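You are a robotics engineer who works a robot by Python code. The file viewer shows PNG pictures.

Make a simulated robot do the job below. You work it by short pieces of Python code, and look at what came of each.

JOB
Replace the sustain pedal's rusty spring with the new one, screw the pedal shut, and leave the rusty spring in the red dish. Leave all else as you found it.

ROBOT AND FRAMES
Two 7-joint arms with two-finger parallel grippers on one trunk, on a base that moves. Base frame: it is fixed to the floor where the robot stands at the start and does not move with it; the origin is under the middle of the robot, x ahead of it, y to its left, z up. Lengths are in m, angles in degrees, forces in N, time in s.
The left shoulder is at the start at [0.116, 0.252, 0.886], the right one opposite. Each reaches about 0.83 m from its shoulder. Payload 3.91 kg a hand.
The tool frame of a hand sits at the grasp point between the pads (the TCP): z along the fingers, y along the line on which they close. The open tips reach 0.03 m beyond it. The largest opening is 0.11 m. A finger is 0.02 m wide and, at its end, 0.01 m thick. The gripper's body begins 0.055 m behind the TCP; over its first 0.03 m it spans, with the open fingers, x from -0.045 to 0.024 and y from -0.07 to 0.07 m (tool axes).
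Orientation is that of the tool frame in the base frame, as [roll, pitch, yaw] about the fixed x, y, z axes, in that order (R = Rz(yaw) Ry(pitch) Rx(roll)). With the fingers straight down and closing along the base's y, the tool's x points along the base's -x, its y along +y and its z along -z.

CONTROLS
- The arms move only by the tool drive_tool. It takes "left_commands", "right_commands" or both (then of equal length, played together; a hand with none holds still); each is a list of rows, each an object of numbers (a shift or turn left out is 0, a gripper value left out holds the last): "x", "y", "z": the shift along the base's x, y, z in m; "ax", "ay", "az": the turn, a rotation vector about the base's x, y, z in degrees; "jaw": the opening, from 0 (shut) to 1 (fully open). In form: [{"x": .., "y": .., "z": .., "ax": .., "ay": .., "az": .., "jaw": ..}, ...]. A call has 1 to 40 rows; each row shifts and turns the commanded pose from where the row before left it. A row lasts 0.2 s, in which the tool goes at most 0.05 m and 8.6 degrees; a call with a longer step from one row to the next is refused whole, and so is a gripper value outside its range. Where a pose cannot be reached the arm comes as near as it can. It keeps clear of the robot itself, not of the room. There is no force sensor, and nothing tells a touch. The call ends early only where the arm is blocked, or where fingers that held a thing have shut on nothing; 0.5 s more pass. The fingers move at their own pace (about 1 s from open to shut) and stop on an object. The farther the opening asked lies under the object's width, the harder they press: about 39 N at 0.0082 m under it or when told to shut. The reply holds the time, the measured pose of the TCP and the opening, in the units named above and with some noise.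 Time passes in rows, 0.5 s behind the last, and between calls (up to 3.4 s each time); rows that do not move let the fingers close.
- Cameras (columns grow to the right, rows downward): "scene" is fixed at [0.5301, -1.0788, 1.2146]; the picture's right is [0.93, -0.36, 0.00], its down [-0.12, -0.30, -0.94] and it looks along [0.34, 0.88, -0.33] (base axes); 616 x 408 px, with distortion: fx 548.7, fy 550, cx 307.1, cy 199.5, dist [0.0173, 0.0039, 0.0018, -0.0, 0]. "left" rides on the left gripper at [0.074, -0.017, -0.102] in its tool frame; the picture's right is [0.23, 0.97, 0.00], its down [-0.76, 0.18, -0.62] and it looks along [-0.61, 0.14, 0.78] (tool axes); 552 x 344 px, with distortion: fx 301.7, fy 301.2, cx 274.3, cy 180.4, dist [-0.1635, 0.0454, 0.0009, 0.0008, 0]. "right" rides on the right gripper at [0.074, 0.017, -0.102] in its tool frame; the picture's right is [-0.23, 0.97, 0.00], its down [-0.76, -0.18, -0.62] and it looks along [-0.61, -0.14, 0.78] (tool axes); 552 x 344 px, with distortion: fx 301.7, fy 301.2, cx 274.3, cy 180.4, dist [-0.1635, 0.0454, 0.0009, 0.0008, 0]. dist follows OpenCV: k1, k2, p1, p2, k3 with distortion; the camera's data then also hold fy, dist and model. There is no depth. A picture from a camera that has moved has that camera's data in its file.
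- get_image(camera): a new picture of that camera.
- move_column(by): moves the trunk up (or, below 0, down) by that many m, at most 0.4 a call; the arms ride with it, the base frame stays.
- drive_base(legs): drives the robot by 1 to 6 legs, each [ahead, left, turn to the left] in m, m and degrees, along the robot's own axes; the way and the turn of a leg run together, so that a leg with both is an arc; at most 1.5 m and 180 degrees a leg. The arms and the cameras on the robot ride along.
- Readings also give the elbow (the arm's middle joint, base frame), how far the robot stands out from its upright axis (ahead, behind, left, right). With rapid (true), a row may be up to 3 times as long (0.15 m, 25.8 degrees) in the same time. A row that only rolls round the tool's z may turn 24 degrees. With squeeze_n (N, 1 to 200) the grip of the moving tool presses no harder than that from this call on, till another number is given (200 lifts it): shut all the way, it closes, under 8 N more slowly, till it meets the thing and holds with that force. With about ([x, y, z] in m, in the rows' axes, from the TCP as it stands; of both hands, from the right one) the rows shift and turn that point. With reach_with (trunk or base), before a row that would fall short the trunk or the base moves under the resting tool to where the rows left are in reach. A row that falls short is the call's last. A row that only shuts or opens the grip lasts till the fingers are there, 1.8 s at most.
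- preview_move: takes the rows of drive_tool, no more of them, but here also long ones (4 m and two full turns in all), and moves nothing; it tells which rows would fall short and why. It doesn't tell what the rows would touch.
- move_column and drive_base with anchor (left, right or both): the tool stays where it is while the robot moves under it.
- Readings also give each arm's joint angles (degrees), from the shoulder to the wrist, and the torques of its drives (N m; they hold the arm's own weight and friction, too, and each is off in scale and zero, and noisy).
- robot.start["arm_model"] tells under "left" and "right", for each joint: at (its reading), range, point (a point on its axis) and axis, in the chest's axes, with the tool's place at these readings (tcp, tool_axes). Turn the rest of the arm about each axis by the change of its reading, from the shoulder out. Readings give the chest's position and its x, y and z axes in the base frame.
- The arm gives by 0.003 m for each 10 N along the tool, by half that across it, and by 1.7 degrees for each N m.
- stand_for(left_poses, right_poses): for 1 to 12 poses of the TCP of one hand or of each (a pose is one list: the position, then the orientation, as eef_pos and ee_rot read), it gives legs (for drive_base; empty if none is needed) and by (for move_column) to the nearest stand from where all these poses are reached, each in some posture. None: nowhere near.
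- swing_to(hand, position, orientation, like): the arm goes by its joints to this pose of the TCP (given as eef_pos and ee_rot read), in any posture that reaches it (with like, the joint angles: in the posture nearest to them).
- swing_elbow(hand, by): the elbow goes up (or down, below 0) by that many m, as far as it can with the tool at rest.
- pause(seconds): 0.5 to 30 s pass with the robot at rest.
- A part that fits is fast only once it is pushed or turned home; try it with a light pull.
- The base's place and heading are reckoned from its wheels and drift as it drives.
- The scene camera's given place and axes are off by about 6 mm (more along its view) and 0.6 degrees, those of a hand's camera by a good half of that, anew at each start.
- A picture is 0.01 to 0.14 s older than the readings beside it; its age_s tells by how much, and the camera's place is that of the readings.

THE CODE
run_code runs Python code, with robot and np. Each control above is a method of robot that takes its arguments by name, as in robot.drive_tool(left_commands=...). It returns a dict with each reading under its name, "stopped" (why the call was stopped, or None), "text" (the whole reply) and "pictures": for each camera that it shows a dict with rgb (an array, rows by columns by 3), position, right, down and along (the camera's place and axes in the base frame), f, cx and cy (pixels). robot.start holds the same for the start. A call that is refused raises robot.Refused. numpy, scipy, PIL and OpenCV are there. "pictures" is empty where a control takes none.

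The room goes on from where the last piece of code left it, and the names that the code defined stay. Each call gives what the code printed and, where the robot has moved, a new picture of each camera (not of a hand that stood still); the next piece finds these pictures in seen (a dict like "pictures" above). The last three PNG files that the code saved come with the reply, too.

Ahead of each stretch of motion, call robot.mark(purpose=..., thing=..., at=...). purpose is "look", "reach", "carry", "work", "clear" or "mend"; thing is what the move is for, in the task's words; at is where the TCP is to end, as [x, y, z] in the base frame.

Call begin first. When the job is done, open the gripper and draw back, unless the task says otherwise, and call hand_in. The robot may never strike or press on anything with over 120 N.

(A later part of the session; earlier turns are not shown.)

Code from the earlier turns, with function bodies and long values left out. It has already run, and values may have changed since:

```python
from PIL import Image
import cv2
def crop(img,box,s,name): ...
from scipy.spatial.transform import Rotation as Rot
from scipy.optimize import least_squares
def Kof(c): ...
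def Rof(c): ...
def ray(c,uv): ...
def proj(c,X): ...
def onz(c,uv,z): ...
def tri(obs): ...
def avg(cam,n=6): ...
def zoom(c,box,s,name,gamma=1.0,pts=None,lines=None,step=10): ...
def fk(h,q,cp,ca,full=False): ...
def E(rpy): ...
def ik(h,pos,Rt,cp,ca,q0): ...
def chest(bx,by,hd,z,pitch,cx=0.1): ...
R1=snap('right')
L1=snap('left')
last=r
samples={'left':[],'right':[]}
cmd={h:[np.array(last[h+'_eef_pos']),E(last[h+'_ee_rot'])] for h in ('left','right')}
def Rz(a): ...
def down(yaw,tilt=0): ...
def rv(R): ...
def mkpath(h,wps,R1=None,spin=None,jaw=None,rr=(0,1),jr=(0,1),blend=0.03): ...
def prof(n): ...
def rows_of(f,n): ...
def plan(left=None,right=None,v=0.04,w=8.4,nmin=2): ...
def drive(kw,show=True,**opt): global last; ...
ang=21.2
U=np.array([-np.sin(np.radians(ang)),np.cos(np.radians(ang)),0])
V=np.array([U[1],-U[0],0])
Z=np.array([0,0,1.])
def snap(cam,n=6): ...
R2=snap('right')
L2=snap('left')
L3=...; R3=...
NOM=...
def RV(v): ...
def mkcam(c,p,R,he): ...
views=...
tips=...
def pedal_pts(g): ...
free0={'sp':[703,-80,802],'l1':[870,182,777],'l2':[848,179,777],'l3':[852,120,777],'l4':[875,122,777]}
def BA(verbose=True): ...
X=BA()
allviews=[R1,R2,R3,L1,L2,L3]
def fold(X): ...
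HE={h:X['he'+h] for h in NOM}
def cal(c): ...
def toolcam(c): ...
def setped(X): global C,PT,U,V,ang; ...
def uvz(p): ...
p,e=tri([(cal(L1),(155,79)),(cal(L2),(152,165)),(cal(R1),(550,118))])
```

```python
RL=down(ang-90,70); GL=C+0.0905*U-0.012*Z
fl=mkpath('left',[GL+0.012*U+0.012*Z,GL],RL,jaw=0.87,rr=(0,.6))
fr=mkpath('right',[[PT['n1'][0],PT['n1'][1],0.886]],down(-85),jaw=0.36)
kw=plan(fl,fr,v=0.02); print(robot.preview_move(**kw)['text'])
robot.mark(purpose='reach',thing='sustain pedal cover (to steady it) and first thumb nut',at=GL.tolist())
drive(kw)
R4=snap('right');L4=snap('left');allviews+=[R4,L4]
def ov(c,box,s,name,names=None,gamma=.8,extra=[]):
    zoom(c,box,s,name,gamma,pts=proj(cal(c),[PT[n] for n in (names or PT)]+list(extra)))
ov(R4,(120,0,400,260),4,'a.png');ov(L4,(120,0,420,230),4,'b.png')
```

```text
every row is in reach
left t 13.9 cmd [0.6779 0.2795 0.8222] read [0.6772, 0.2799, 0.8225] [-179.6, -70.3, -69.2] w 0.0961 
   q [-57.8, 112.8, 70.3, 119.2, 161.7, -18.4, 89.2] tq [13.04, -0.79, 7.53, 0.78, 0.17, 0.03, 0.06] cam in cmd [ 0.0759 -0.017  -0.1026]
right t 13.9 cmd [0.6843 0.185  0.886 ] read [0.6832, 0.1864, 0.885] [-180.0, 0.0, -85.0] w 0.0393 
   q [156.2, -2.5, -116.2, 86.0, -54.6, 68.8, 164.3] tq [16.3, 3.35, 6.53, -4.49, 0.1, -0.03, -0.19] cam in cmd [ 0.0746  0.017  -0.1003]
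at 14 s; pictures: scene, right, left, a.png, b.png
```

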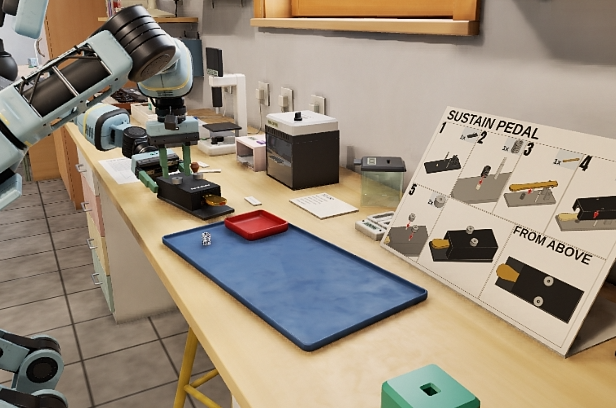

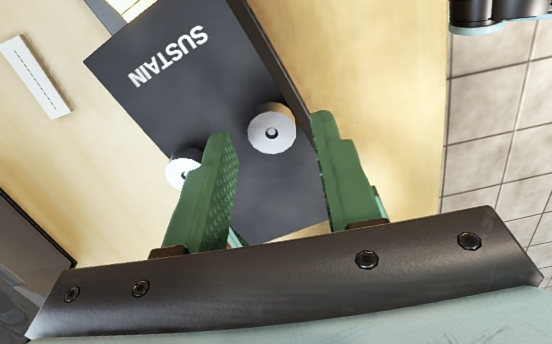

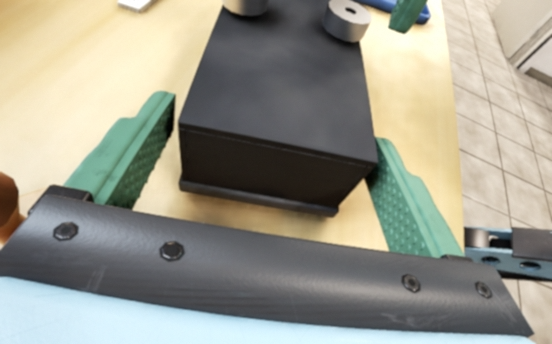

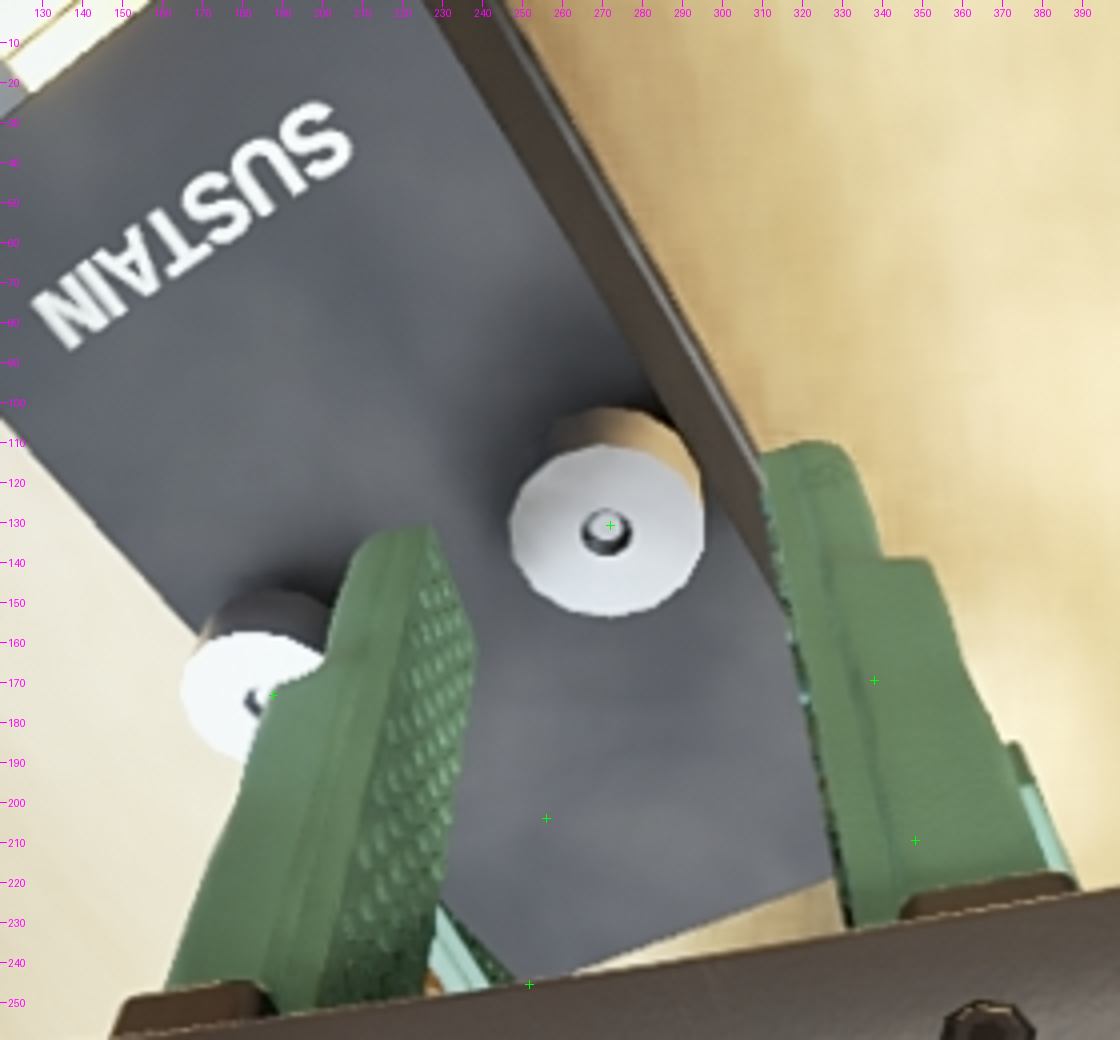

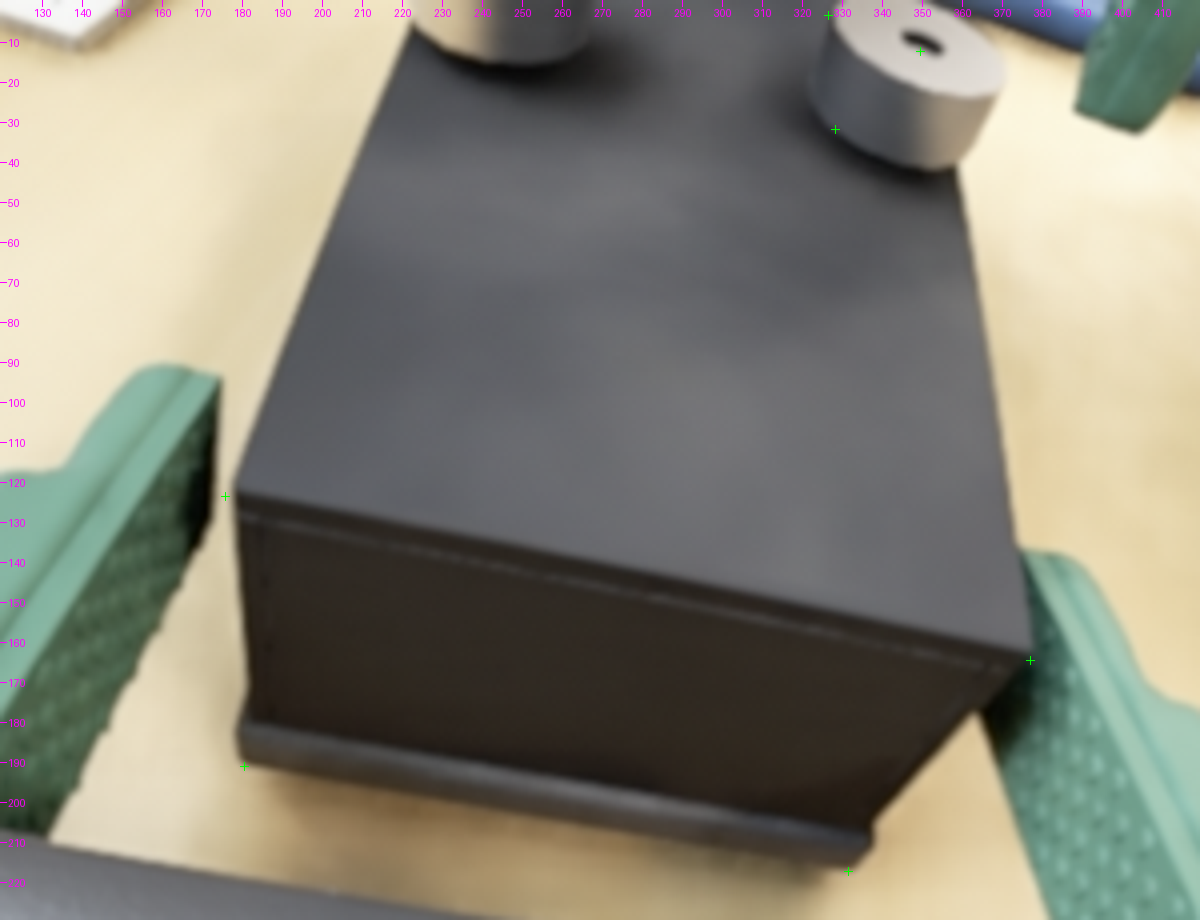

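```python
views['R4']=(R4,{'n1':(271,132.3),'n2':(186.5,175),'ff':(82,62)})
views['L4']=(L4,{'n1':(350,10),'bf':(177.8,121.3),'bn':(377.3,162.3),'Bbf0':(178.5,190),'Bbn0':(333.5,216.5),'l2':(139,9)})
def pedal_pts(g):
    c=np.array([g[0],g[1],g[2]])/1000;a=np.radians(g[3]);u=np.array([-np.sin(a),np.cos(a),0])/1000;v=np.array([u[1],-u[0],0]);z=Z/1000
    s,hn,w,lb,lf,hc,hb,lB=g[4:12];W=w+g[12]
    return dict(n1=c-s*v+hn*z,n2=c+s*v+hn*z,bn=c-w*v+lb*u,bf=c+w*v+lb*u,fn=c-w*v-lf*u,ff=c+w*v-lf*u,fn0=c-w*v-lf*u-hc*z,Bfn=c-W*v-lB*u-hc*z,Bff=c+W*v-lB*u-hc*z,Bbn0=c-W*v+(lb+g[12])*u-hb*z,Bbf0=c+W*v+(lb+g[12])*u-hb*z)
X=BA()
zoom(R4,(0,0,200,130),5,'a.png',.8,pts=[(82,62)])
```

```text
R1 [-0.19 -0.1   0.09  0.03  0.04  0.13] {'n1': (0.0, 0.6), 'bn': (-0.1, -0.4), 'bf': (-0.0, 0.1), 'fn': (0.1, -0.2), 'ff': (0.2, -0.0), 'Bfn': (0.1, 0.7), 'Bbn0': (-0.1, 0.2), 'sp': (-0.1, 0.1), 'l1': (0.2, -0.6), 'l2': (-0.1, 0.1), 'l3': (-0.0, -0.1), 'l4': (0.0, 0.0), 'fn0': (-0.1, -0.6)}
R2 [ 0.47 -0.11  0.07 -0.05 -0.01 -0.16] {'n1': (-0.0, 0.2), 'fn': (0.4, -0.1), 'bn': (0.0, -0.3), 'sp': (-0.1, -0.0), 'Bfn': (-0.1, 0.1)}
R3 [ 0.04  0.26  0.34  0.03 -0.11  0.05] {'n1': (-0.2, 0.0), 'n2': (-0.1, -0.0), 'bn': (0.1, 0.3), 'bf': (0.7, 0.2), 'l1': (-0.7, 0.1), 'l2': (0.3, -0.1)}
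L1 [ 0.07 -0.1  -0.27  0.03  0.02 -0.1 ] {'bf': (0.0, 0.3), 'l1': (-0.2, -0.5), 'l2': (-0.0, 0.2), 'Bbf0': (0.1, -0.1)}
L3 [ 0.07 -0.25  0.57  0.06  0.2  -0.02] {'n1': (0.1, -0.3), 'n2': (0.0, -0.1), 'bn': (0.2, -0.2), 'bf': (-0.1, -0.5), 'ff': (-0.2, 0.2), 'fn': (-0.2, -0.1), 'Bbf0': (0.0, 0.3), 'Bbn0': (0.1, 0.3), 'l1': (-0.0, 0.2), 'l2': (0.4, -0.1), 'l3': (-0.0, -0.1), 'l4': (0.0, 0.0)}
R4 [-0.3  -0.03 -0.53  0.01  0.03 -0.03] {'n1': (-0.2, 0.1), 'n2': (-0.1, 0.1), 'ff': (0.4, -0.5)}
L4 [-0.14  0.36 -0.24 -0.07 -0.09  0.09] {'n1': (0.1, 0.7), 'bf': (-0.4, 0.1), 'bn': (-0.1, -0.2), 'Bbf0': (0.3, -0.4), 'Bbn0': (0.4, 0.2), 'l2': (-0.4, 0.0)}
right tips [[-0.3, -0.0], [0.1, 0.2], [-0.1, 0.1], [0.1, -0.2], [0.7, -0.3], [-0.0, -0.1], [0.0, -0.0], [-0.3, 0.2], [-0.6, 0.2]]
left tips [[0.0, -0.1], [0.2, -0.3], [-0.1, -0.2], [-0.3, 0.0], [-0.1, 0.0], [0.0, 0.4], [0.1, 0.3], [0.0, -0.1]]
g [710.42 194.92 835.2   21.13  27.91  14.73  39.56  87.28  79.62  45.27
  50.63 131.16   1.66] +- [0.4 0.4 0.6 0.1 0.2 0.3 0.2 0.3 0.3 1.3 0.4 0.6 0.1]
tip [ 9.39 29.7   0.85] +- [0.1 0.6 0.2]
heright [ 0.12  1.86  2.16  0.01  0.18 -0.07 -0.01] +- [0.7 0.4 0.9 0.1 0.1 0.1 0.4]
offright [-0.2   0.24 -0.33 -0.   -0.    0.  ] +- [0.5 0.5 0.5 0.1 0.1 0.1]
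heleft [-2.66  0.72  3.53  0.4   0.09  0.33  0.04] +- [0.5 0.4 0.8 0.1 0.1 0.1 0.4]
offleft [-0.13 -0.02  0.32  0.06  0.09  0.03] +- [0.5 0.6 0.6 0.1 0.1 0.1]
psp [699.75 -77.55 804.3 ] +- [0.8 1.2 1.7]
pl1 [862.7  180.64 783.15] +- [0.9 0.6 1. ]
pl2 [841.86 177.07 782.84] +- [0.7 0.6 0.9]
pl3 [849.95 116.62 783.09] +- [1.  0.9 1.1]
pl4 [869.94 119.52 784.65] +- [1.  0.9 1.1]
at 14 s; pictures: a.png
```

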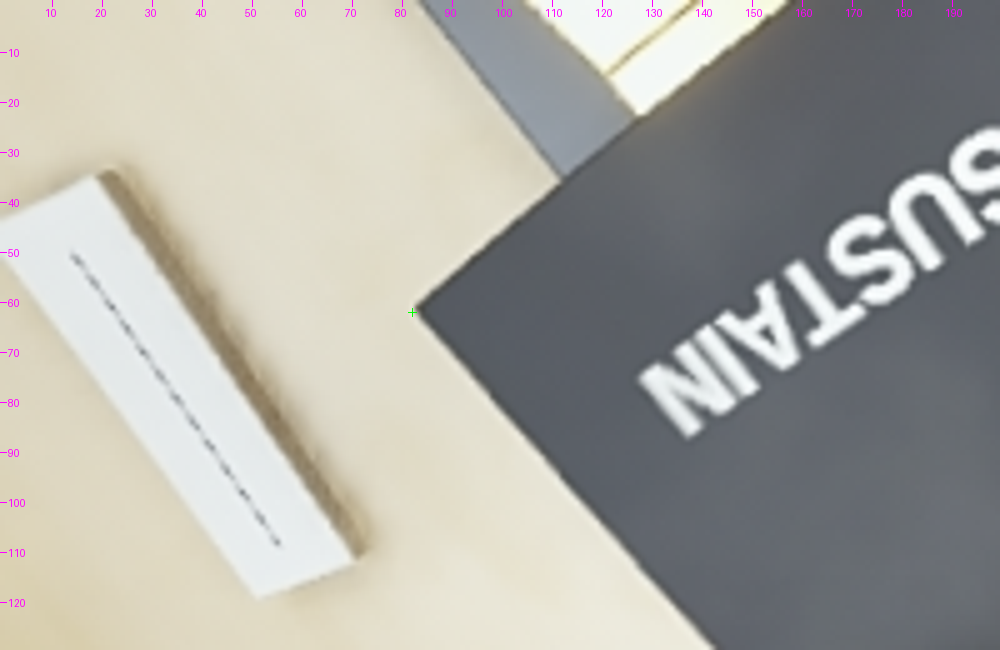

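```python
fold(X);HE={h:X['he'+h] for h in NOM};setped(X)
print(uvz(cmd['left'][0]))
ZN=C[2]+0.033
fr=mkpath('right',[[PT['n1'][0],PT['n1'][1],ZN]],down(-85))
kw=plan(None,fr,v=0.008)
n=len(kw['right_commands'])
kw['left_commands']=[{'jaw':0.0} for i in range(n)]
robot.mark(purpose='reach',thing='first thumb nut',at=[PT['n1'][0],PT['n1'][1],ZN])
drive(kw,squeeze_n=30)
R5=snap('right');L5=snap('left');allviews+=[R5,L5]
ov(R5,(180,80,360,230),6,'a.png');ov(L5,(120,0,420,230),4,'b.png')
print(robot.preview_move(right_commands=[{'az':22.}]*15)['text'])
```

```text
[ 90.6   0.1 -12.7]
left t 15.2 cmd [0.6778 0.2795 0.8225] read [0.6772, 0.28, 0.8227] [-179.5, -70.3, -69.2] w 0.0796 
   q [-57.8, 112.8, 70.3, 119.2, 161.7, -18.4, 89.2] tq [11.68, -0.76, 8.32, 0.71, 0.4, 0.03, -0.14] cam in cmd [ 0.0759 -0.0173 -0.1024]
right t 15.2 cmd [0.6844 0.1849 0.8682] read [0.6839, 0.1852, 0.8671] [-179.9, 0.0, -84.9] w 0.0393 
   q [154.8, -2.9, -117.4, 86.4, -55.9, 67.0, 164.8] tq [15.75, 2.91, 6.72, -5.04, 0.11, 0.01, -0.08] cam in cmd [ 0.074   0.0162 -0.1015]
every row is in reach
at 15 s; pictures: scene, right, left, a.png, b.png
```

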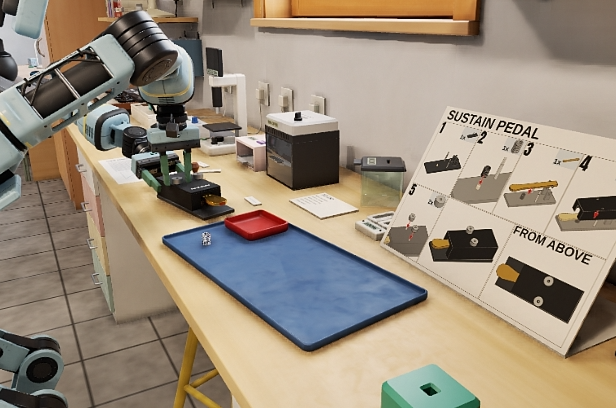

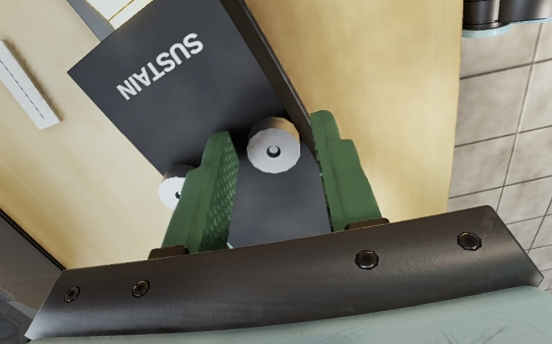

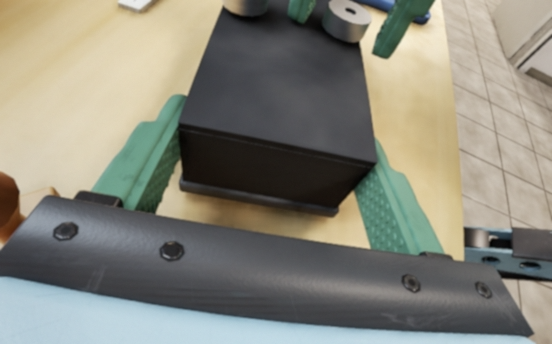

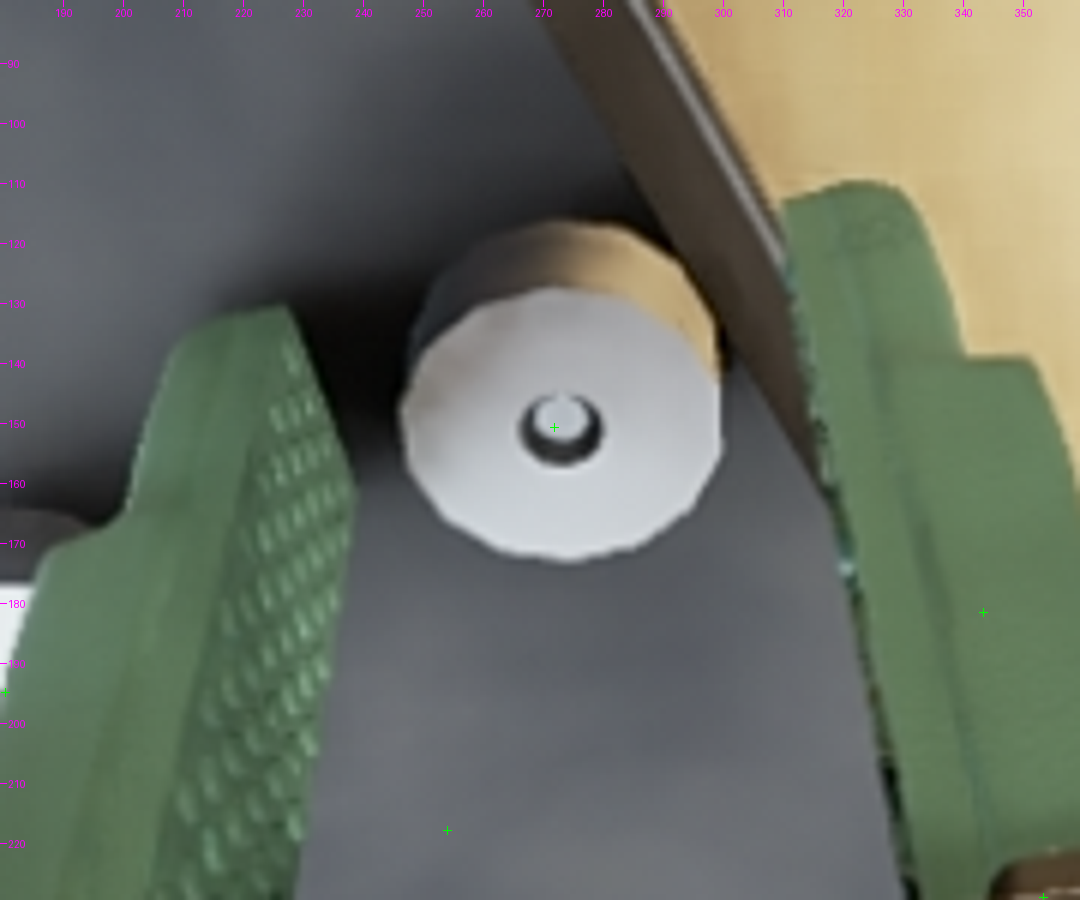

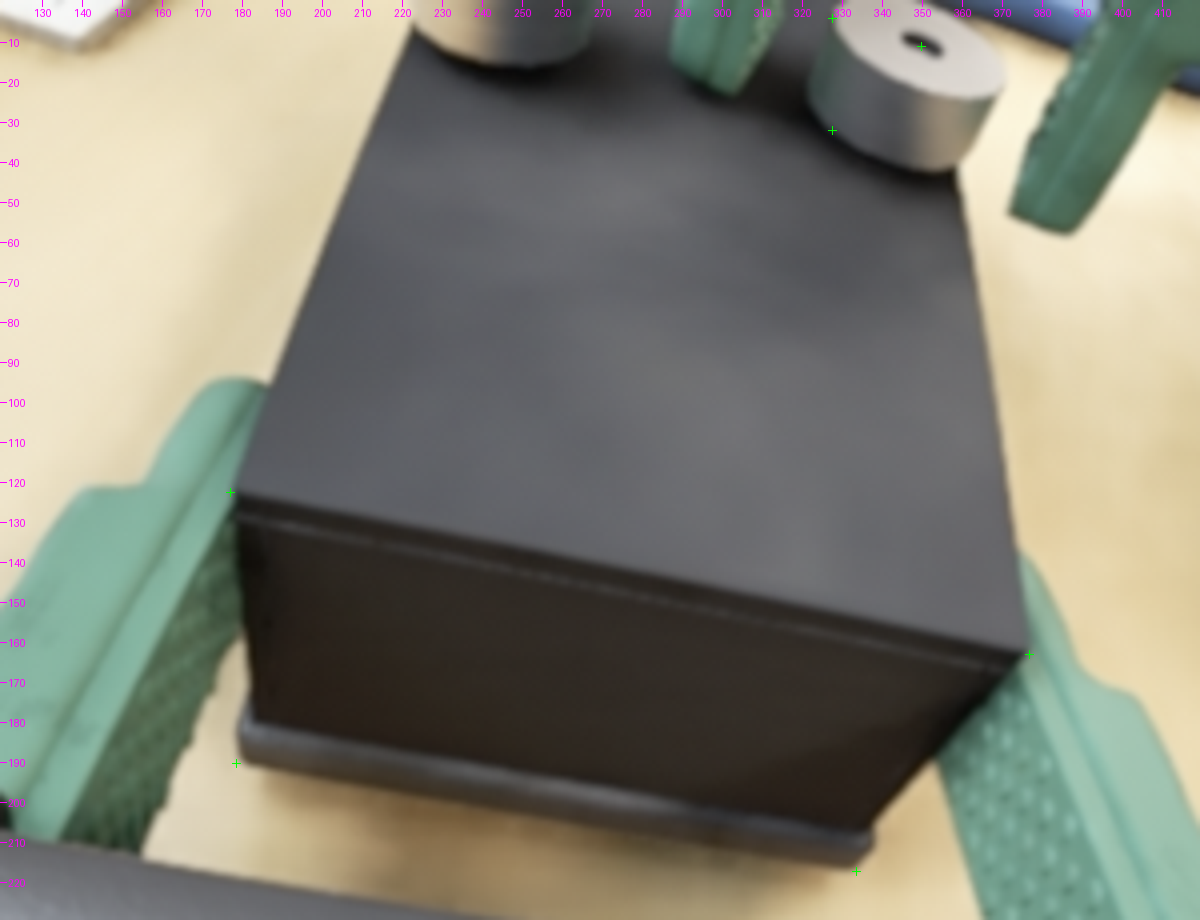

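```python
def turnrows(a,step=22):
    n=int(np.ceil(abs(a)/step))+1
    w=np.ones(n); w[0]=w[-1]=0.5
    return [{'az':float(a*k/w.sum())} for k in w]
robot.mark(purpose='work',thing='first thumb nut (unscrew)',at=cmd['right'][0].tolist())
drive({'right_commands':[{'jaw':0.0}]},squeeze_n=30)
R6=snap('right');L6=snap('left')
drive({'right_commands':turnrows(135,18)})
R7=snap('right');L7=snap('left')
def strip(cs,box,s,name,gamma=.8,pts=None):
    ims=[]
    for i,c in enumerate(cs):
        zoom(c,box,s,'/tmp/_t.png',gamma,pts=None if pts is None else pts[i]); ims.append(np.array(Image.open('/tmp/_t.png')))
    Image.fromarray(np.hstack(ims)).save(name)
strip([R6,R7],(220,95,330,195),6,'a.png');strip([L6,L7],(280,0,420,80),5,'b.png')
```

```text
right t 15.9 cmd [0.6844 0.1849 0.8682] read [0.684, 0.1861, 0.8685] [-180.0, 0.0, -84.9] w 0.0232 
   q [154.8, -2.9, -117.3, 86.3, -55.8, 67.1, 164.7] tq [15.51, 4.27, 6.28, -5.12, -0.34, -0.22, -0.1] cam in cmd [ 0.0736  0.0166 -0.1018]
right t 18.1 cmd [0.6844 0.1849 0.8682] read [0.6835, 0.184, 0.8683] [179.9, 0.2, 49.9] w 0.0222 
   q [142.3, 1.7, -101.9, 86.3, -72.0, 80.5, 36.5] tq [16.45, 3.35, 7.43, -4.03, -0.8, 0.07, -0.09] cam in cmd [ 0.0751  0.0185 -0.1013]
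at 18 s; pictures: scene, right, a.png, _t.png, b.png
```

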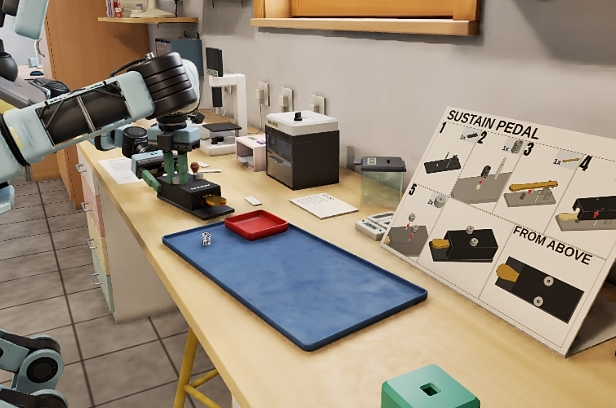

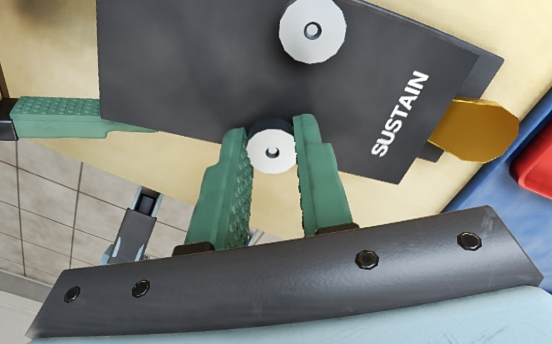

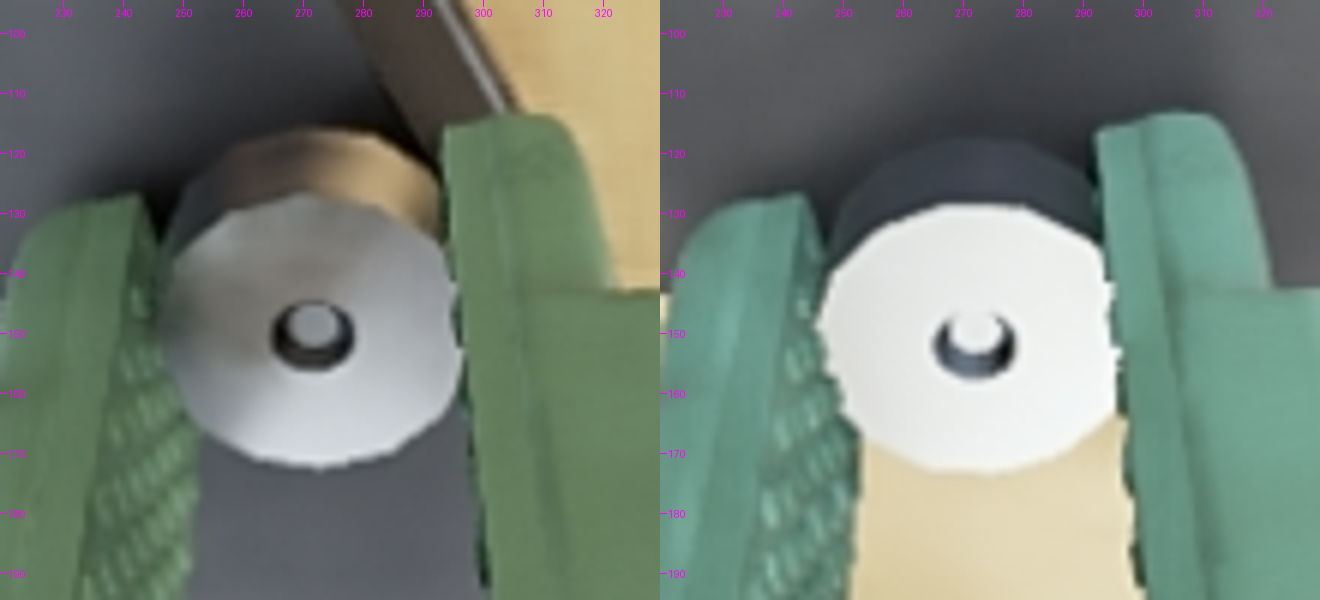

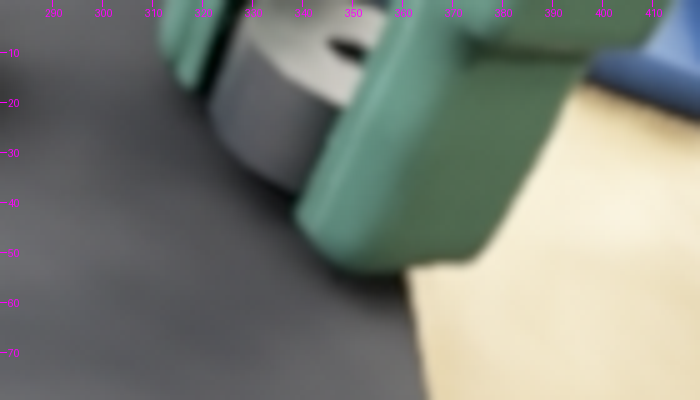

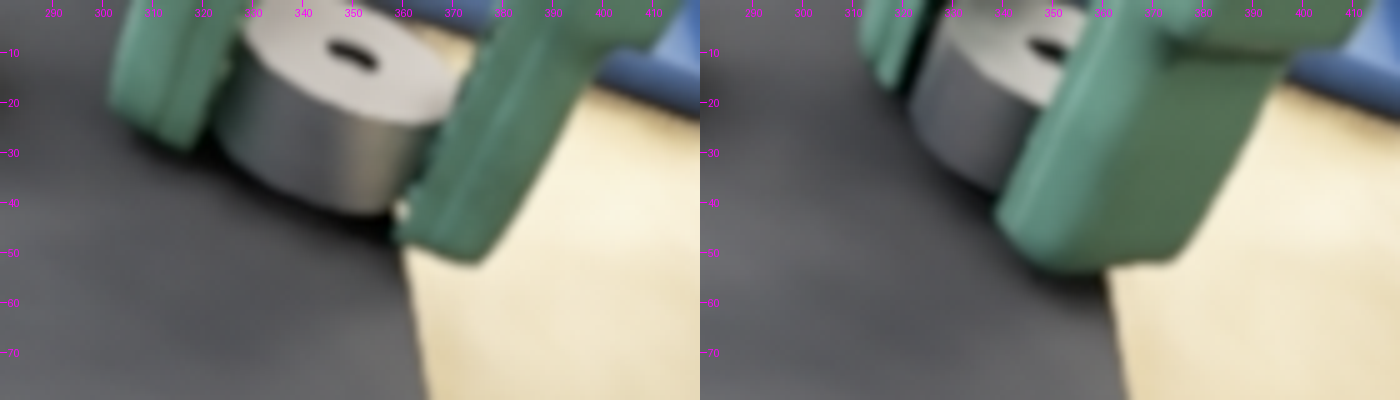

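```python
import io
def strip(cs,box,s,name,gamma=.8,pts=None):
    ims=[]
    for i,c in enumerate(cs):
        zoom(c,box,s,name,gamma,pts=None if pts is None else pts[i]); ims.append(np.array(Image.open(name)))
    Image.fromarray(np.hstack(ims)).save(name)
drive({'right_commands':[{'z':0.001,'az':6.}]+[{'az':18.5}]*10+[{'az':9.}]})
R8=snap('right');L8=snap('left')
strip([R6,R8],(220,95,330,195),6,'a.png');strip([L6,L8],(280,0,420,80),5,'b.png')
```

```text
right t 20.8 cmd [0.6844 0.1849 0.8692] read [0.6849, 0.1854, 0.8696] [180.0, 0.0, -109.7] w 0.0222 
   q [132.9, 2.8, -90.7, 86.3, -82.2, 90.1, -161.9] tq [17.73, 1.16, 9.19, -3.58, -0.76, -0.31, -0.13] cam in cmd [ 0.0732  0.0159 -0.1005]
at 21 s; pictures: scene, right, a.png, b.png
```

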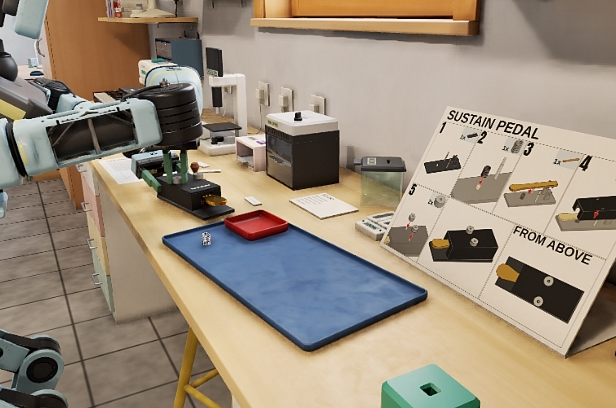

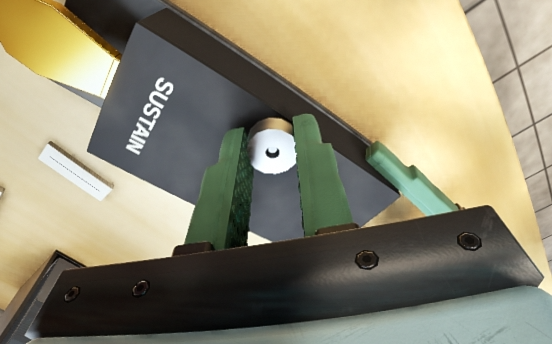

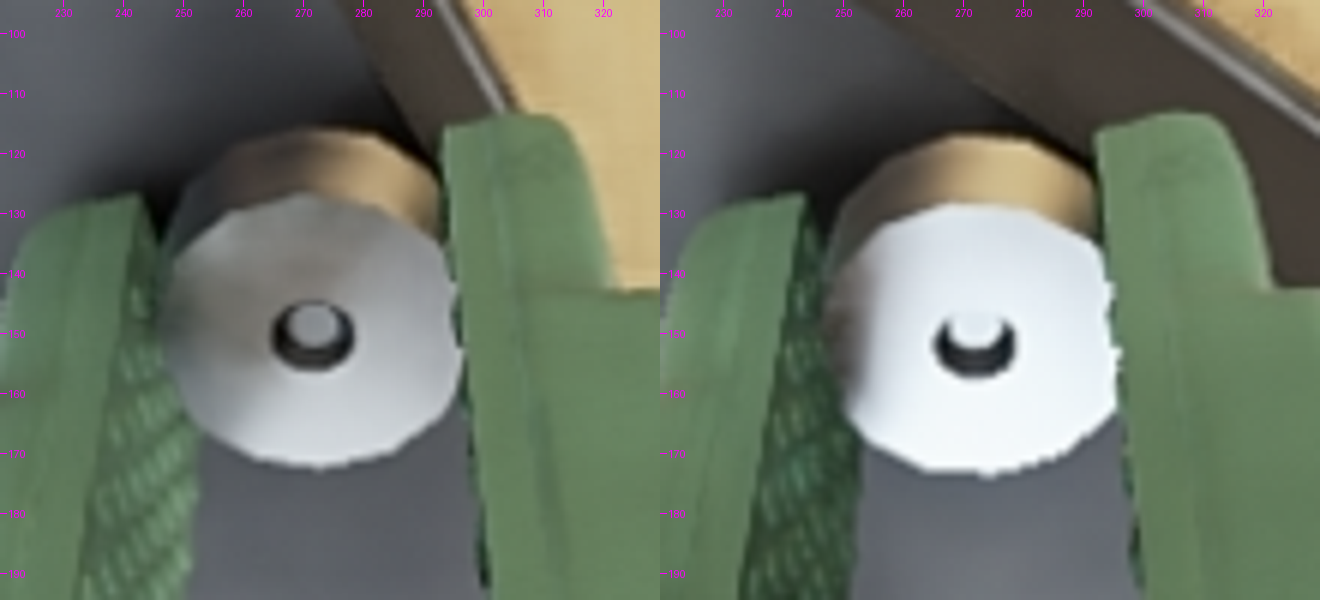

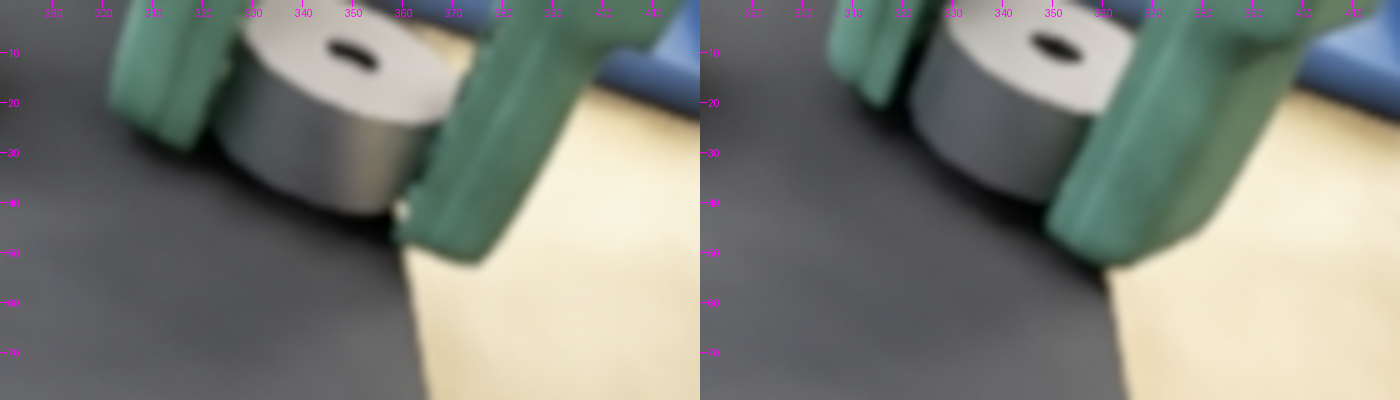

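```python
def darkc(c,uv,r=(9,7)):
    x,y=int(round(uv[0])),int(round(uv[1])); y0=max(y-r[1],0)
    g=c['rgb'][y0:y+r[1]+1,x-r[0]:x+r[0]+1].mean(2); th=(np.median(g)+g.min())/2
    w=np.clip(th-g,0,None); yy,xx=np.mgrid[y0:y+r[1]+1,x-r[0]:x+r[0]+1]
    return np.array([(w*xx).sum(),(w*yy).sum()])/w.sum()
drive({'right_commands':[{'z':0.0013}]})
R9=snap('right');L9=snap('left')
print([darkc(c,(350,9)) for c in (L5,L6,L8,L9)], proj(cal(L5),[PT['n1'],PT['n1']+0.001*Z]))
strip([R8,R9],(220,95,330,195),6,'a.png');strip([L8,L9],(280,0,420,80),5,'b.png')
```

```text
right t 21.1 cmd [0.6844 0.1849 0.8705] read [0.6849, 0.1855, 0.8697] [180.0, 0.0, -109.6] w 0.0222 
   q [132.9, 2.8, -90.7, 86.3, -82.2, 90.2, -162.0] tq [19.56, 0.75, 10.21, -2.78, -0.64, -0.18, -0.26] cam in cmd [ 0.0731  0.0157 -0.0994]
[array([351.3235,   9.0127]), array([351.3423,   9.3378]), array([350.8029,   9.2101]), array([350.7846,   9.2103])] [[349.874   11.1943]
 [350.6057   9.531 ]]
at 21 s; pictures: scene, a.png, b.png
```

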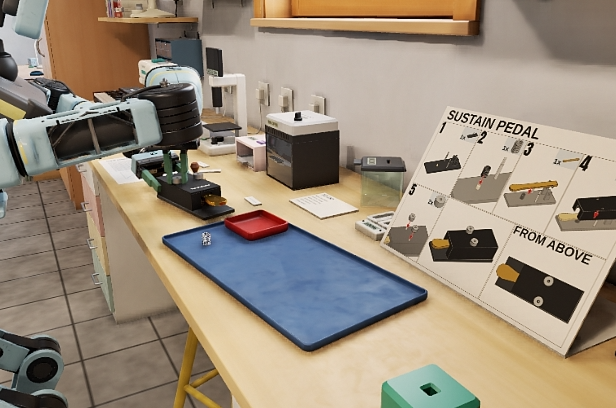

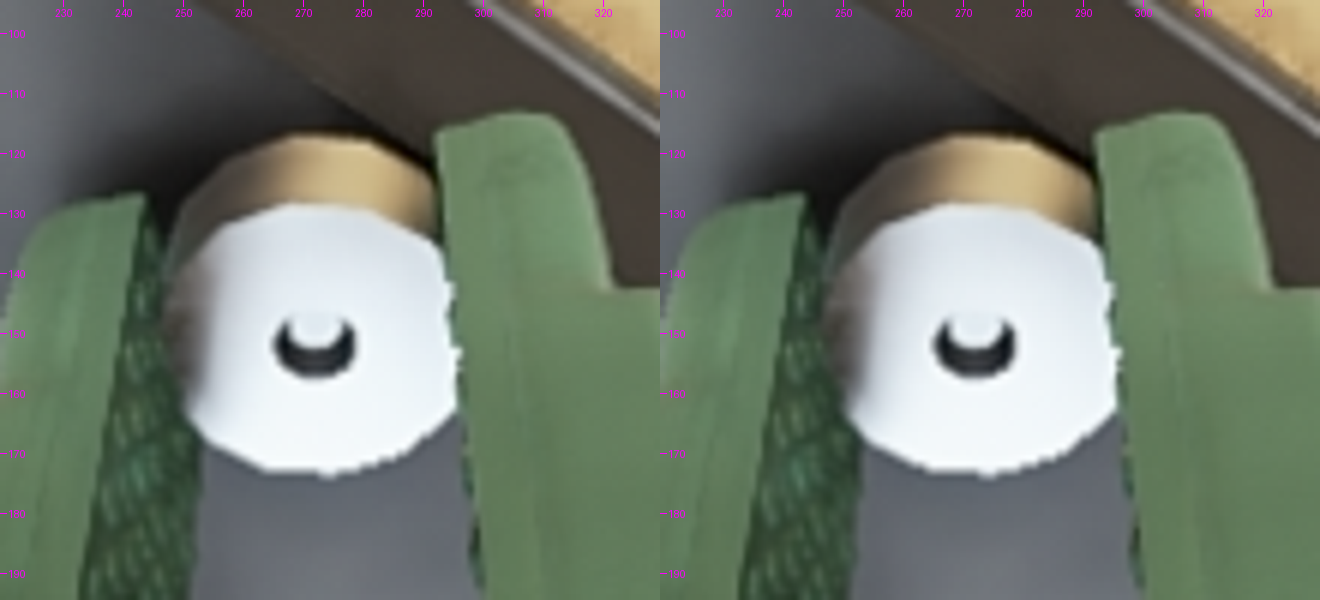

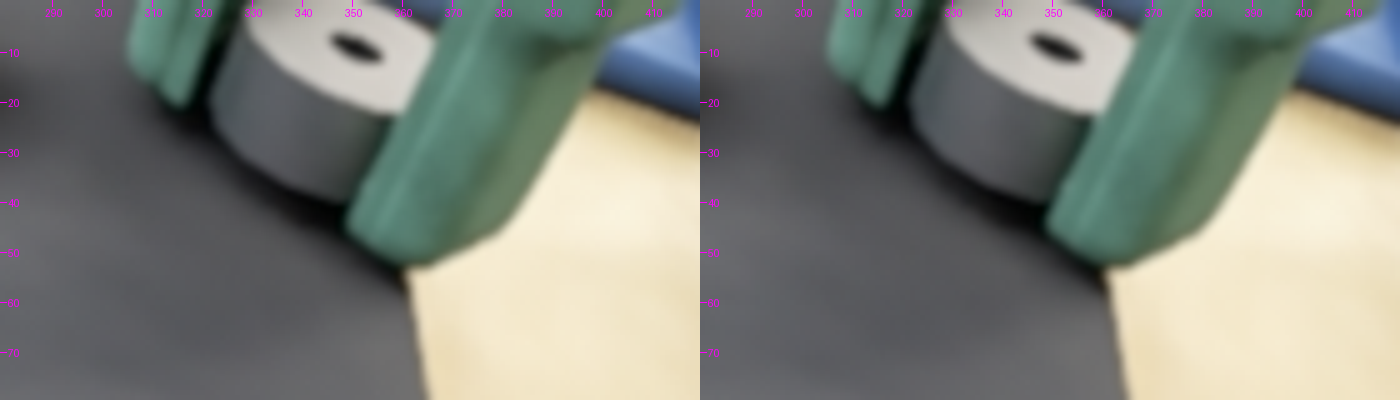

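```python
rows=[{'z':-0.0010,'jaw':0.29},{'jaw':0.29}]+turnrows(-337.5,23)+[{'jaw':0.0}]
print(robot.preview_move(right_commands=rows)['text'])
drive({'right_commands':rows})
R10=snap('right');L10=snap('left')
if not last['stopped']:
    drive({'right_commands':[{'z':0.0008,'az':7.}]+[{'az':323.5/14}]*14+[{'z':0.0012,'az':7.}]})
R11=snap('right');L11=snap('left')
strip([R10,R11],(220,95,330,195),6,'a.png');strip([L10,L11],(280,0,420,80),5,'b.png')
```

```text
every row is in reach
right t 25.8 cmd [0.6844 0.1849 0.8695] read [0.6852, 0.1853, 0.8699] [-179.9, 0.0, -87.4] w 0.0236 
   q [154.4, -2.4, -116.4, 86.5, -56.6, 67.9, 167.8] tq [16.75, 3.39, 5.89, -4.72, 0.08, -0.12, -0.1] cam in cmd [ 0.0745  0.0166 -0.1012]
right t 29.4 cmd [0.6844 0.1849 0.8715] read [0.6848, 0.1855, 0.8709] [179.8, 0.1, -109.7] w 0.0236 
   q [132.4, 2.8, -89.7, 86.3, -82.8, 91.0, -161.7] tq [17.97, -0.61, 9.39, -2.38, -0.35, -0.46, -0.24] cam in cmd [ 0.0737  0.015  -0.1008]
at 29 s; pictures: scene, a.png, b.png
```

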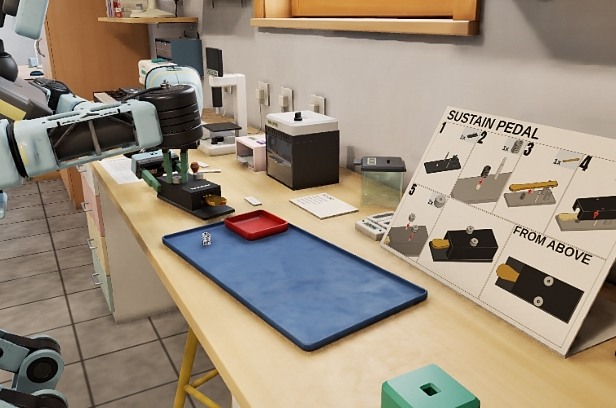

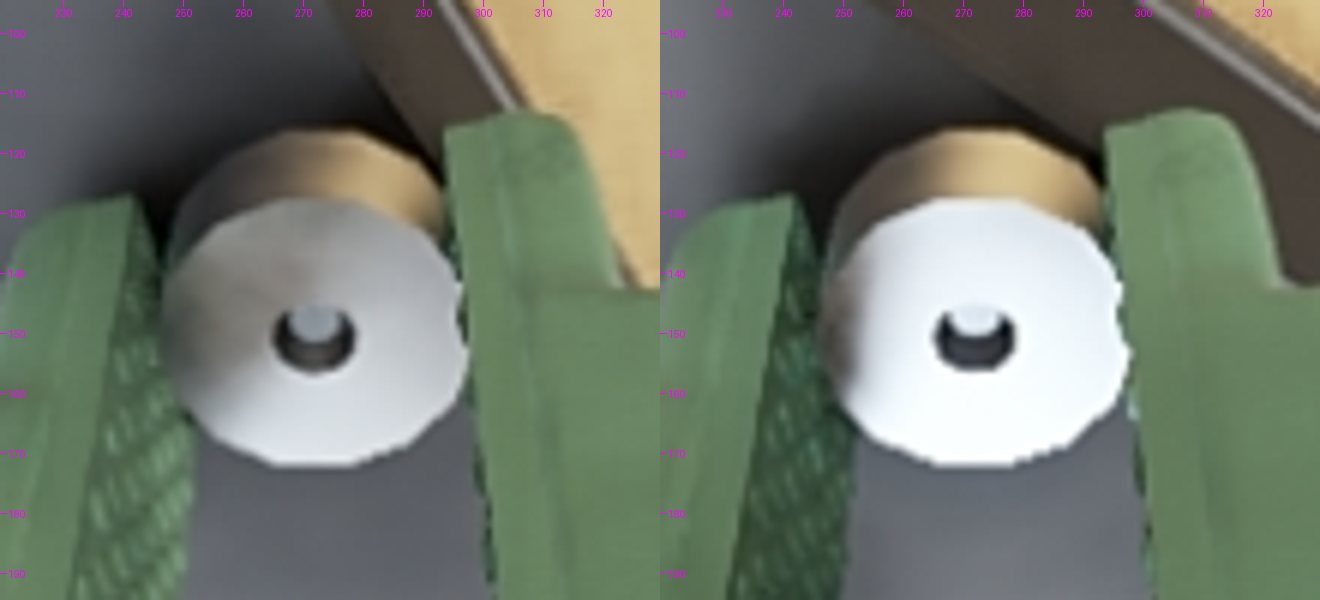

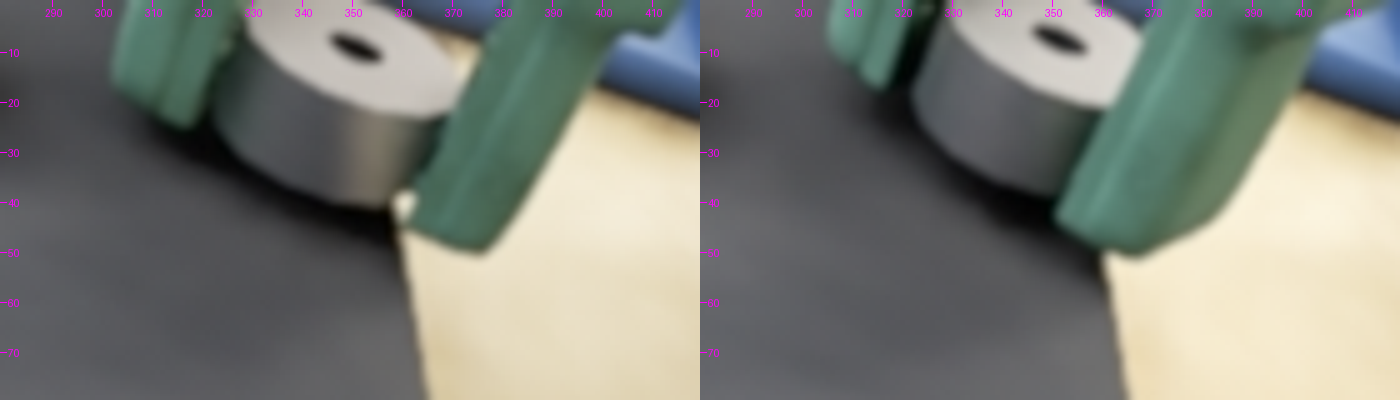

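```python
from scipy import ndimage as ndi
def blob(c,uv,r=10,frac=0.5):
    x,y=int(round(uv[0])),int(round(uv[1])); y0=max(y-r,0);x0=x-r
    g=c['rgb'][y0:y+r+1,x0:x+r+1].mean(2); g=cv2.resize(g,None,fx=5,fy=5,interpolation=cv2.INTER_CUBIC)
    cy,cx=(y-y0)*5+2,r*5+2; sub=g[max(cy-12,0):cy+13,cx-12:cx+13]; k=np.unravel_index(sub.argmin(),sub.shape)
    th=sub.min()*(1-frac)+frac*np.percentile(g,70); lab,_=ndi.label(g<th); m=lab==lab[k[0]+max(cy-12,0),k[1]+cx-12]
    yy,xx=np.nonzero(m); return np.array([(xx.mean()-2)/5+x0,(yy.mean()-2)/5+y0,m.sum()/25])
def shift(a,b,box):
    A=a['rgb'][box[1]:box[3],box[0]:box[2]].mean(2).astype(np.float32);B=b['rgb'].mean(2).astype(np.float32)
    W=np.array([[1,0,box[0]],[0,1,box[1]]],np.float32)
    cc,W=cv2.findTransformECC(A,B,W,cv2.MOTION_TRANSLATION,(3,100,1e-6),None,1); return (W[:,2]-box[:2]).round(2)
def stroke(back,fwd,dz0=-0.001,lead=(0.0008,0.0012)):
    drive({'right_commands':[{'z':dz0,'jaw':0.29},{'jaw':0.29}]+turnrows(-back,23)+[{'jaw':0.0}]})
    a=(snap('right'),snap('left'))
    if not last['stopped']:
        n=int(np.ceil((fwd-14)/23.5))
        drive({'right_commands':[{'z':lead[0],'az':7.}]+[{'az':(fwd-14)/n}]*n+[{'z':lead[1],'az':7.}]})
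    return a+(snap('right'),snap('left'))
R12,L12,R13,L13=stroke(337.5,337.5)
for c in (L5,L8,L9,L10,L11,L12,L13): print(blob(c,(351,8)),shift(L5,c,(110,2,160,20)),shift(L5,c,(190,175,320,220)))
strip([R12,R13],(220,95,330,195),6,'a.png');strip([L12,L13],(280,0,420,80),5,'b.png')
```

```text
right t 34.2 cmd [0.6844 0.1849 0.8705] read [0.6842, 0.1853, 0.8708] [179.8, -0.1, -87.4] w 0.0225 
   q [154.0, -2.5, -116.1, 86.0, -56.6, 68.5, 167.4] tq [16.06, 4.99, 6.06, -5.26, -0.49, -0.09, -0.24] cam in cmd [ 0.0731  0.0152 -0.103 ]
right t 37.8 cmd [0.6844 0.1849 0.8725] read [0.6846, 0.1855, 0.8723] [179.9, 0.2, -109.9] w 0.0225 
   q [132.2, 2.7, -89.5, 86.1, -83.0, 91.2, -161.6] tq [17.62, 0.51, 9.21, -2.16, -0.01, 0.02, -0.21] cam in cmd [ 0.0729  0.0155 -0.1013]
[350.1     10.4144  32.32  ] [0. 0.] [0. 0.]
[350.7606   9.1916  33.52  ] [ 0.22 -0.13] [0.08 0.04]
[350.7294   9.2038  33.76  ] [ 0.23 -0.13] [0.06 0.05]
[350.715    9.2029  33.12  ] [ 0.23 -0.05] [0.08 0.04]
[351.2873   7.4426  34.    ] [ 0.54 -0.11] [0.07 0.01]
[351.3484   7.4828  32.84  ] [ 0.45 -0.07] [0.07 0.02]
[351.8972   5.9062  33.76  ] [ 0.91 -0.13] [0.02 0.  ]
at 38 s; pictures: scene, a.png, b.png
```

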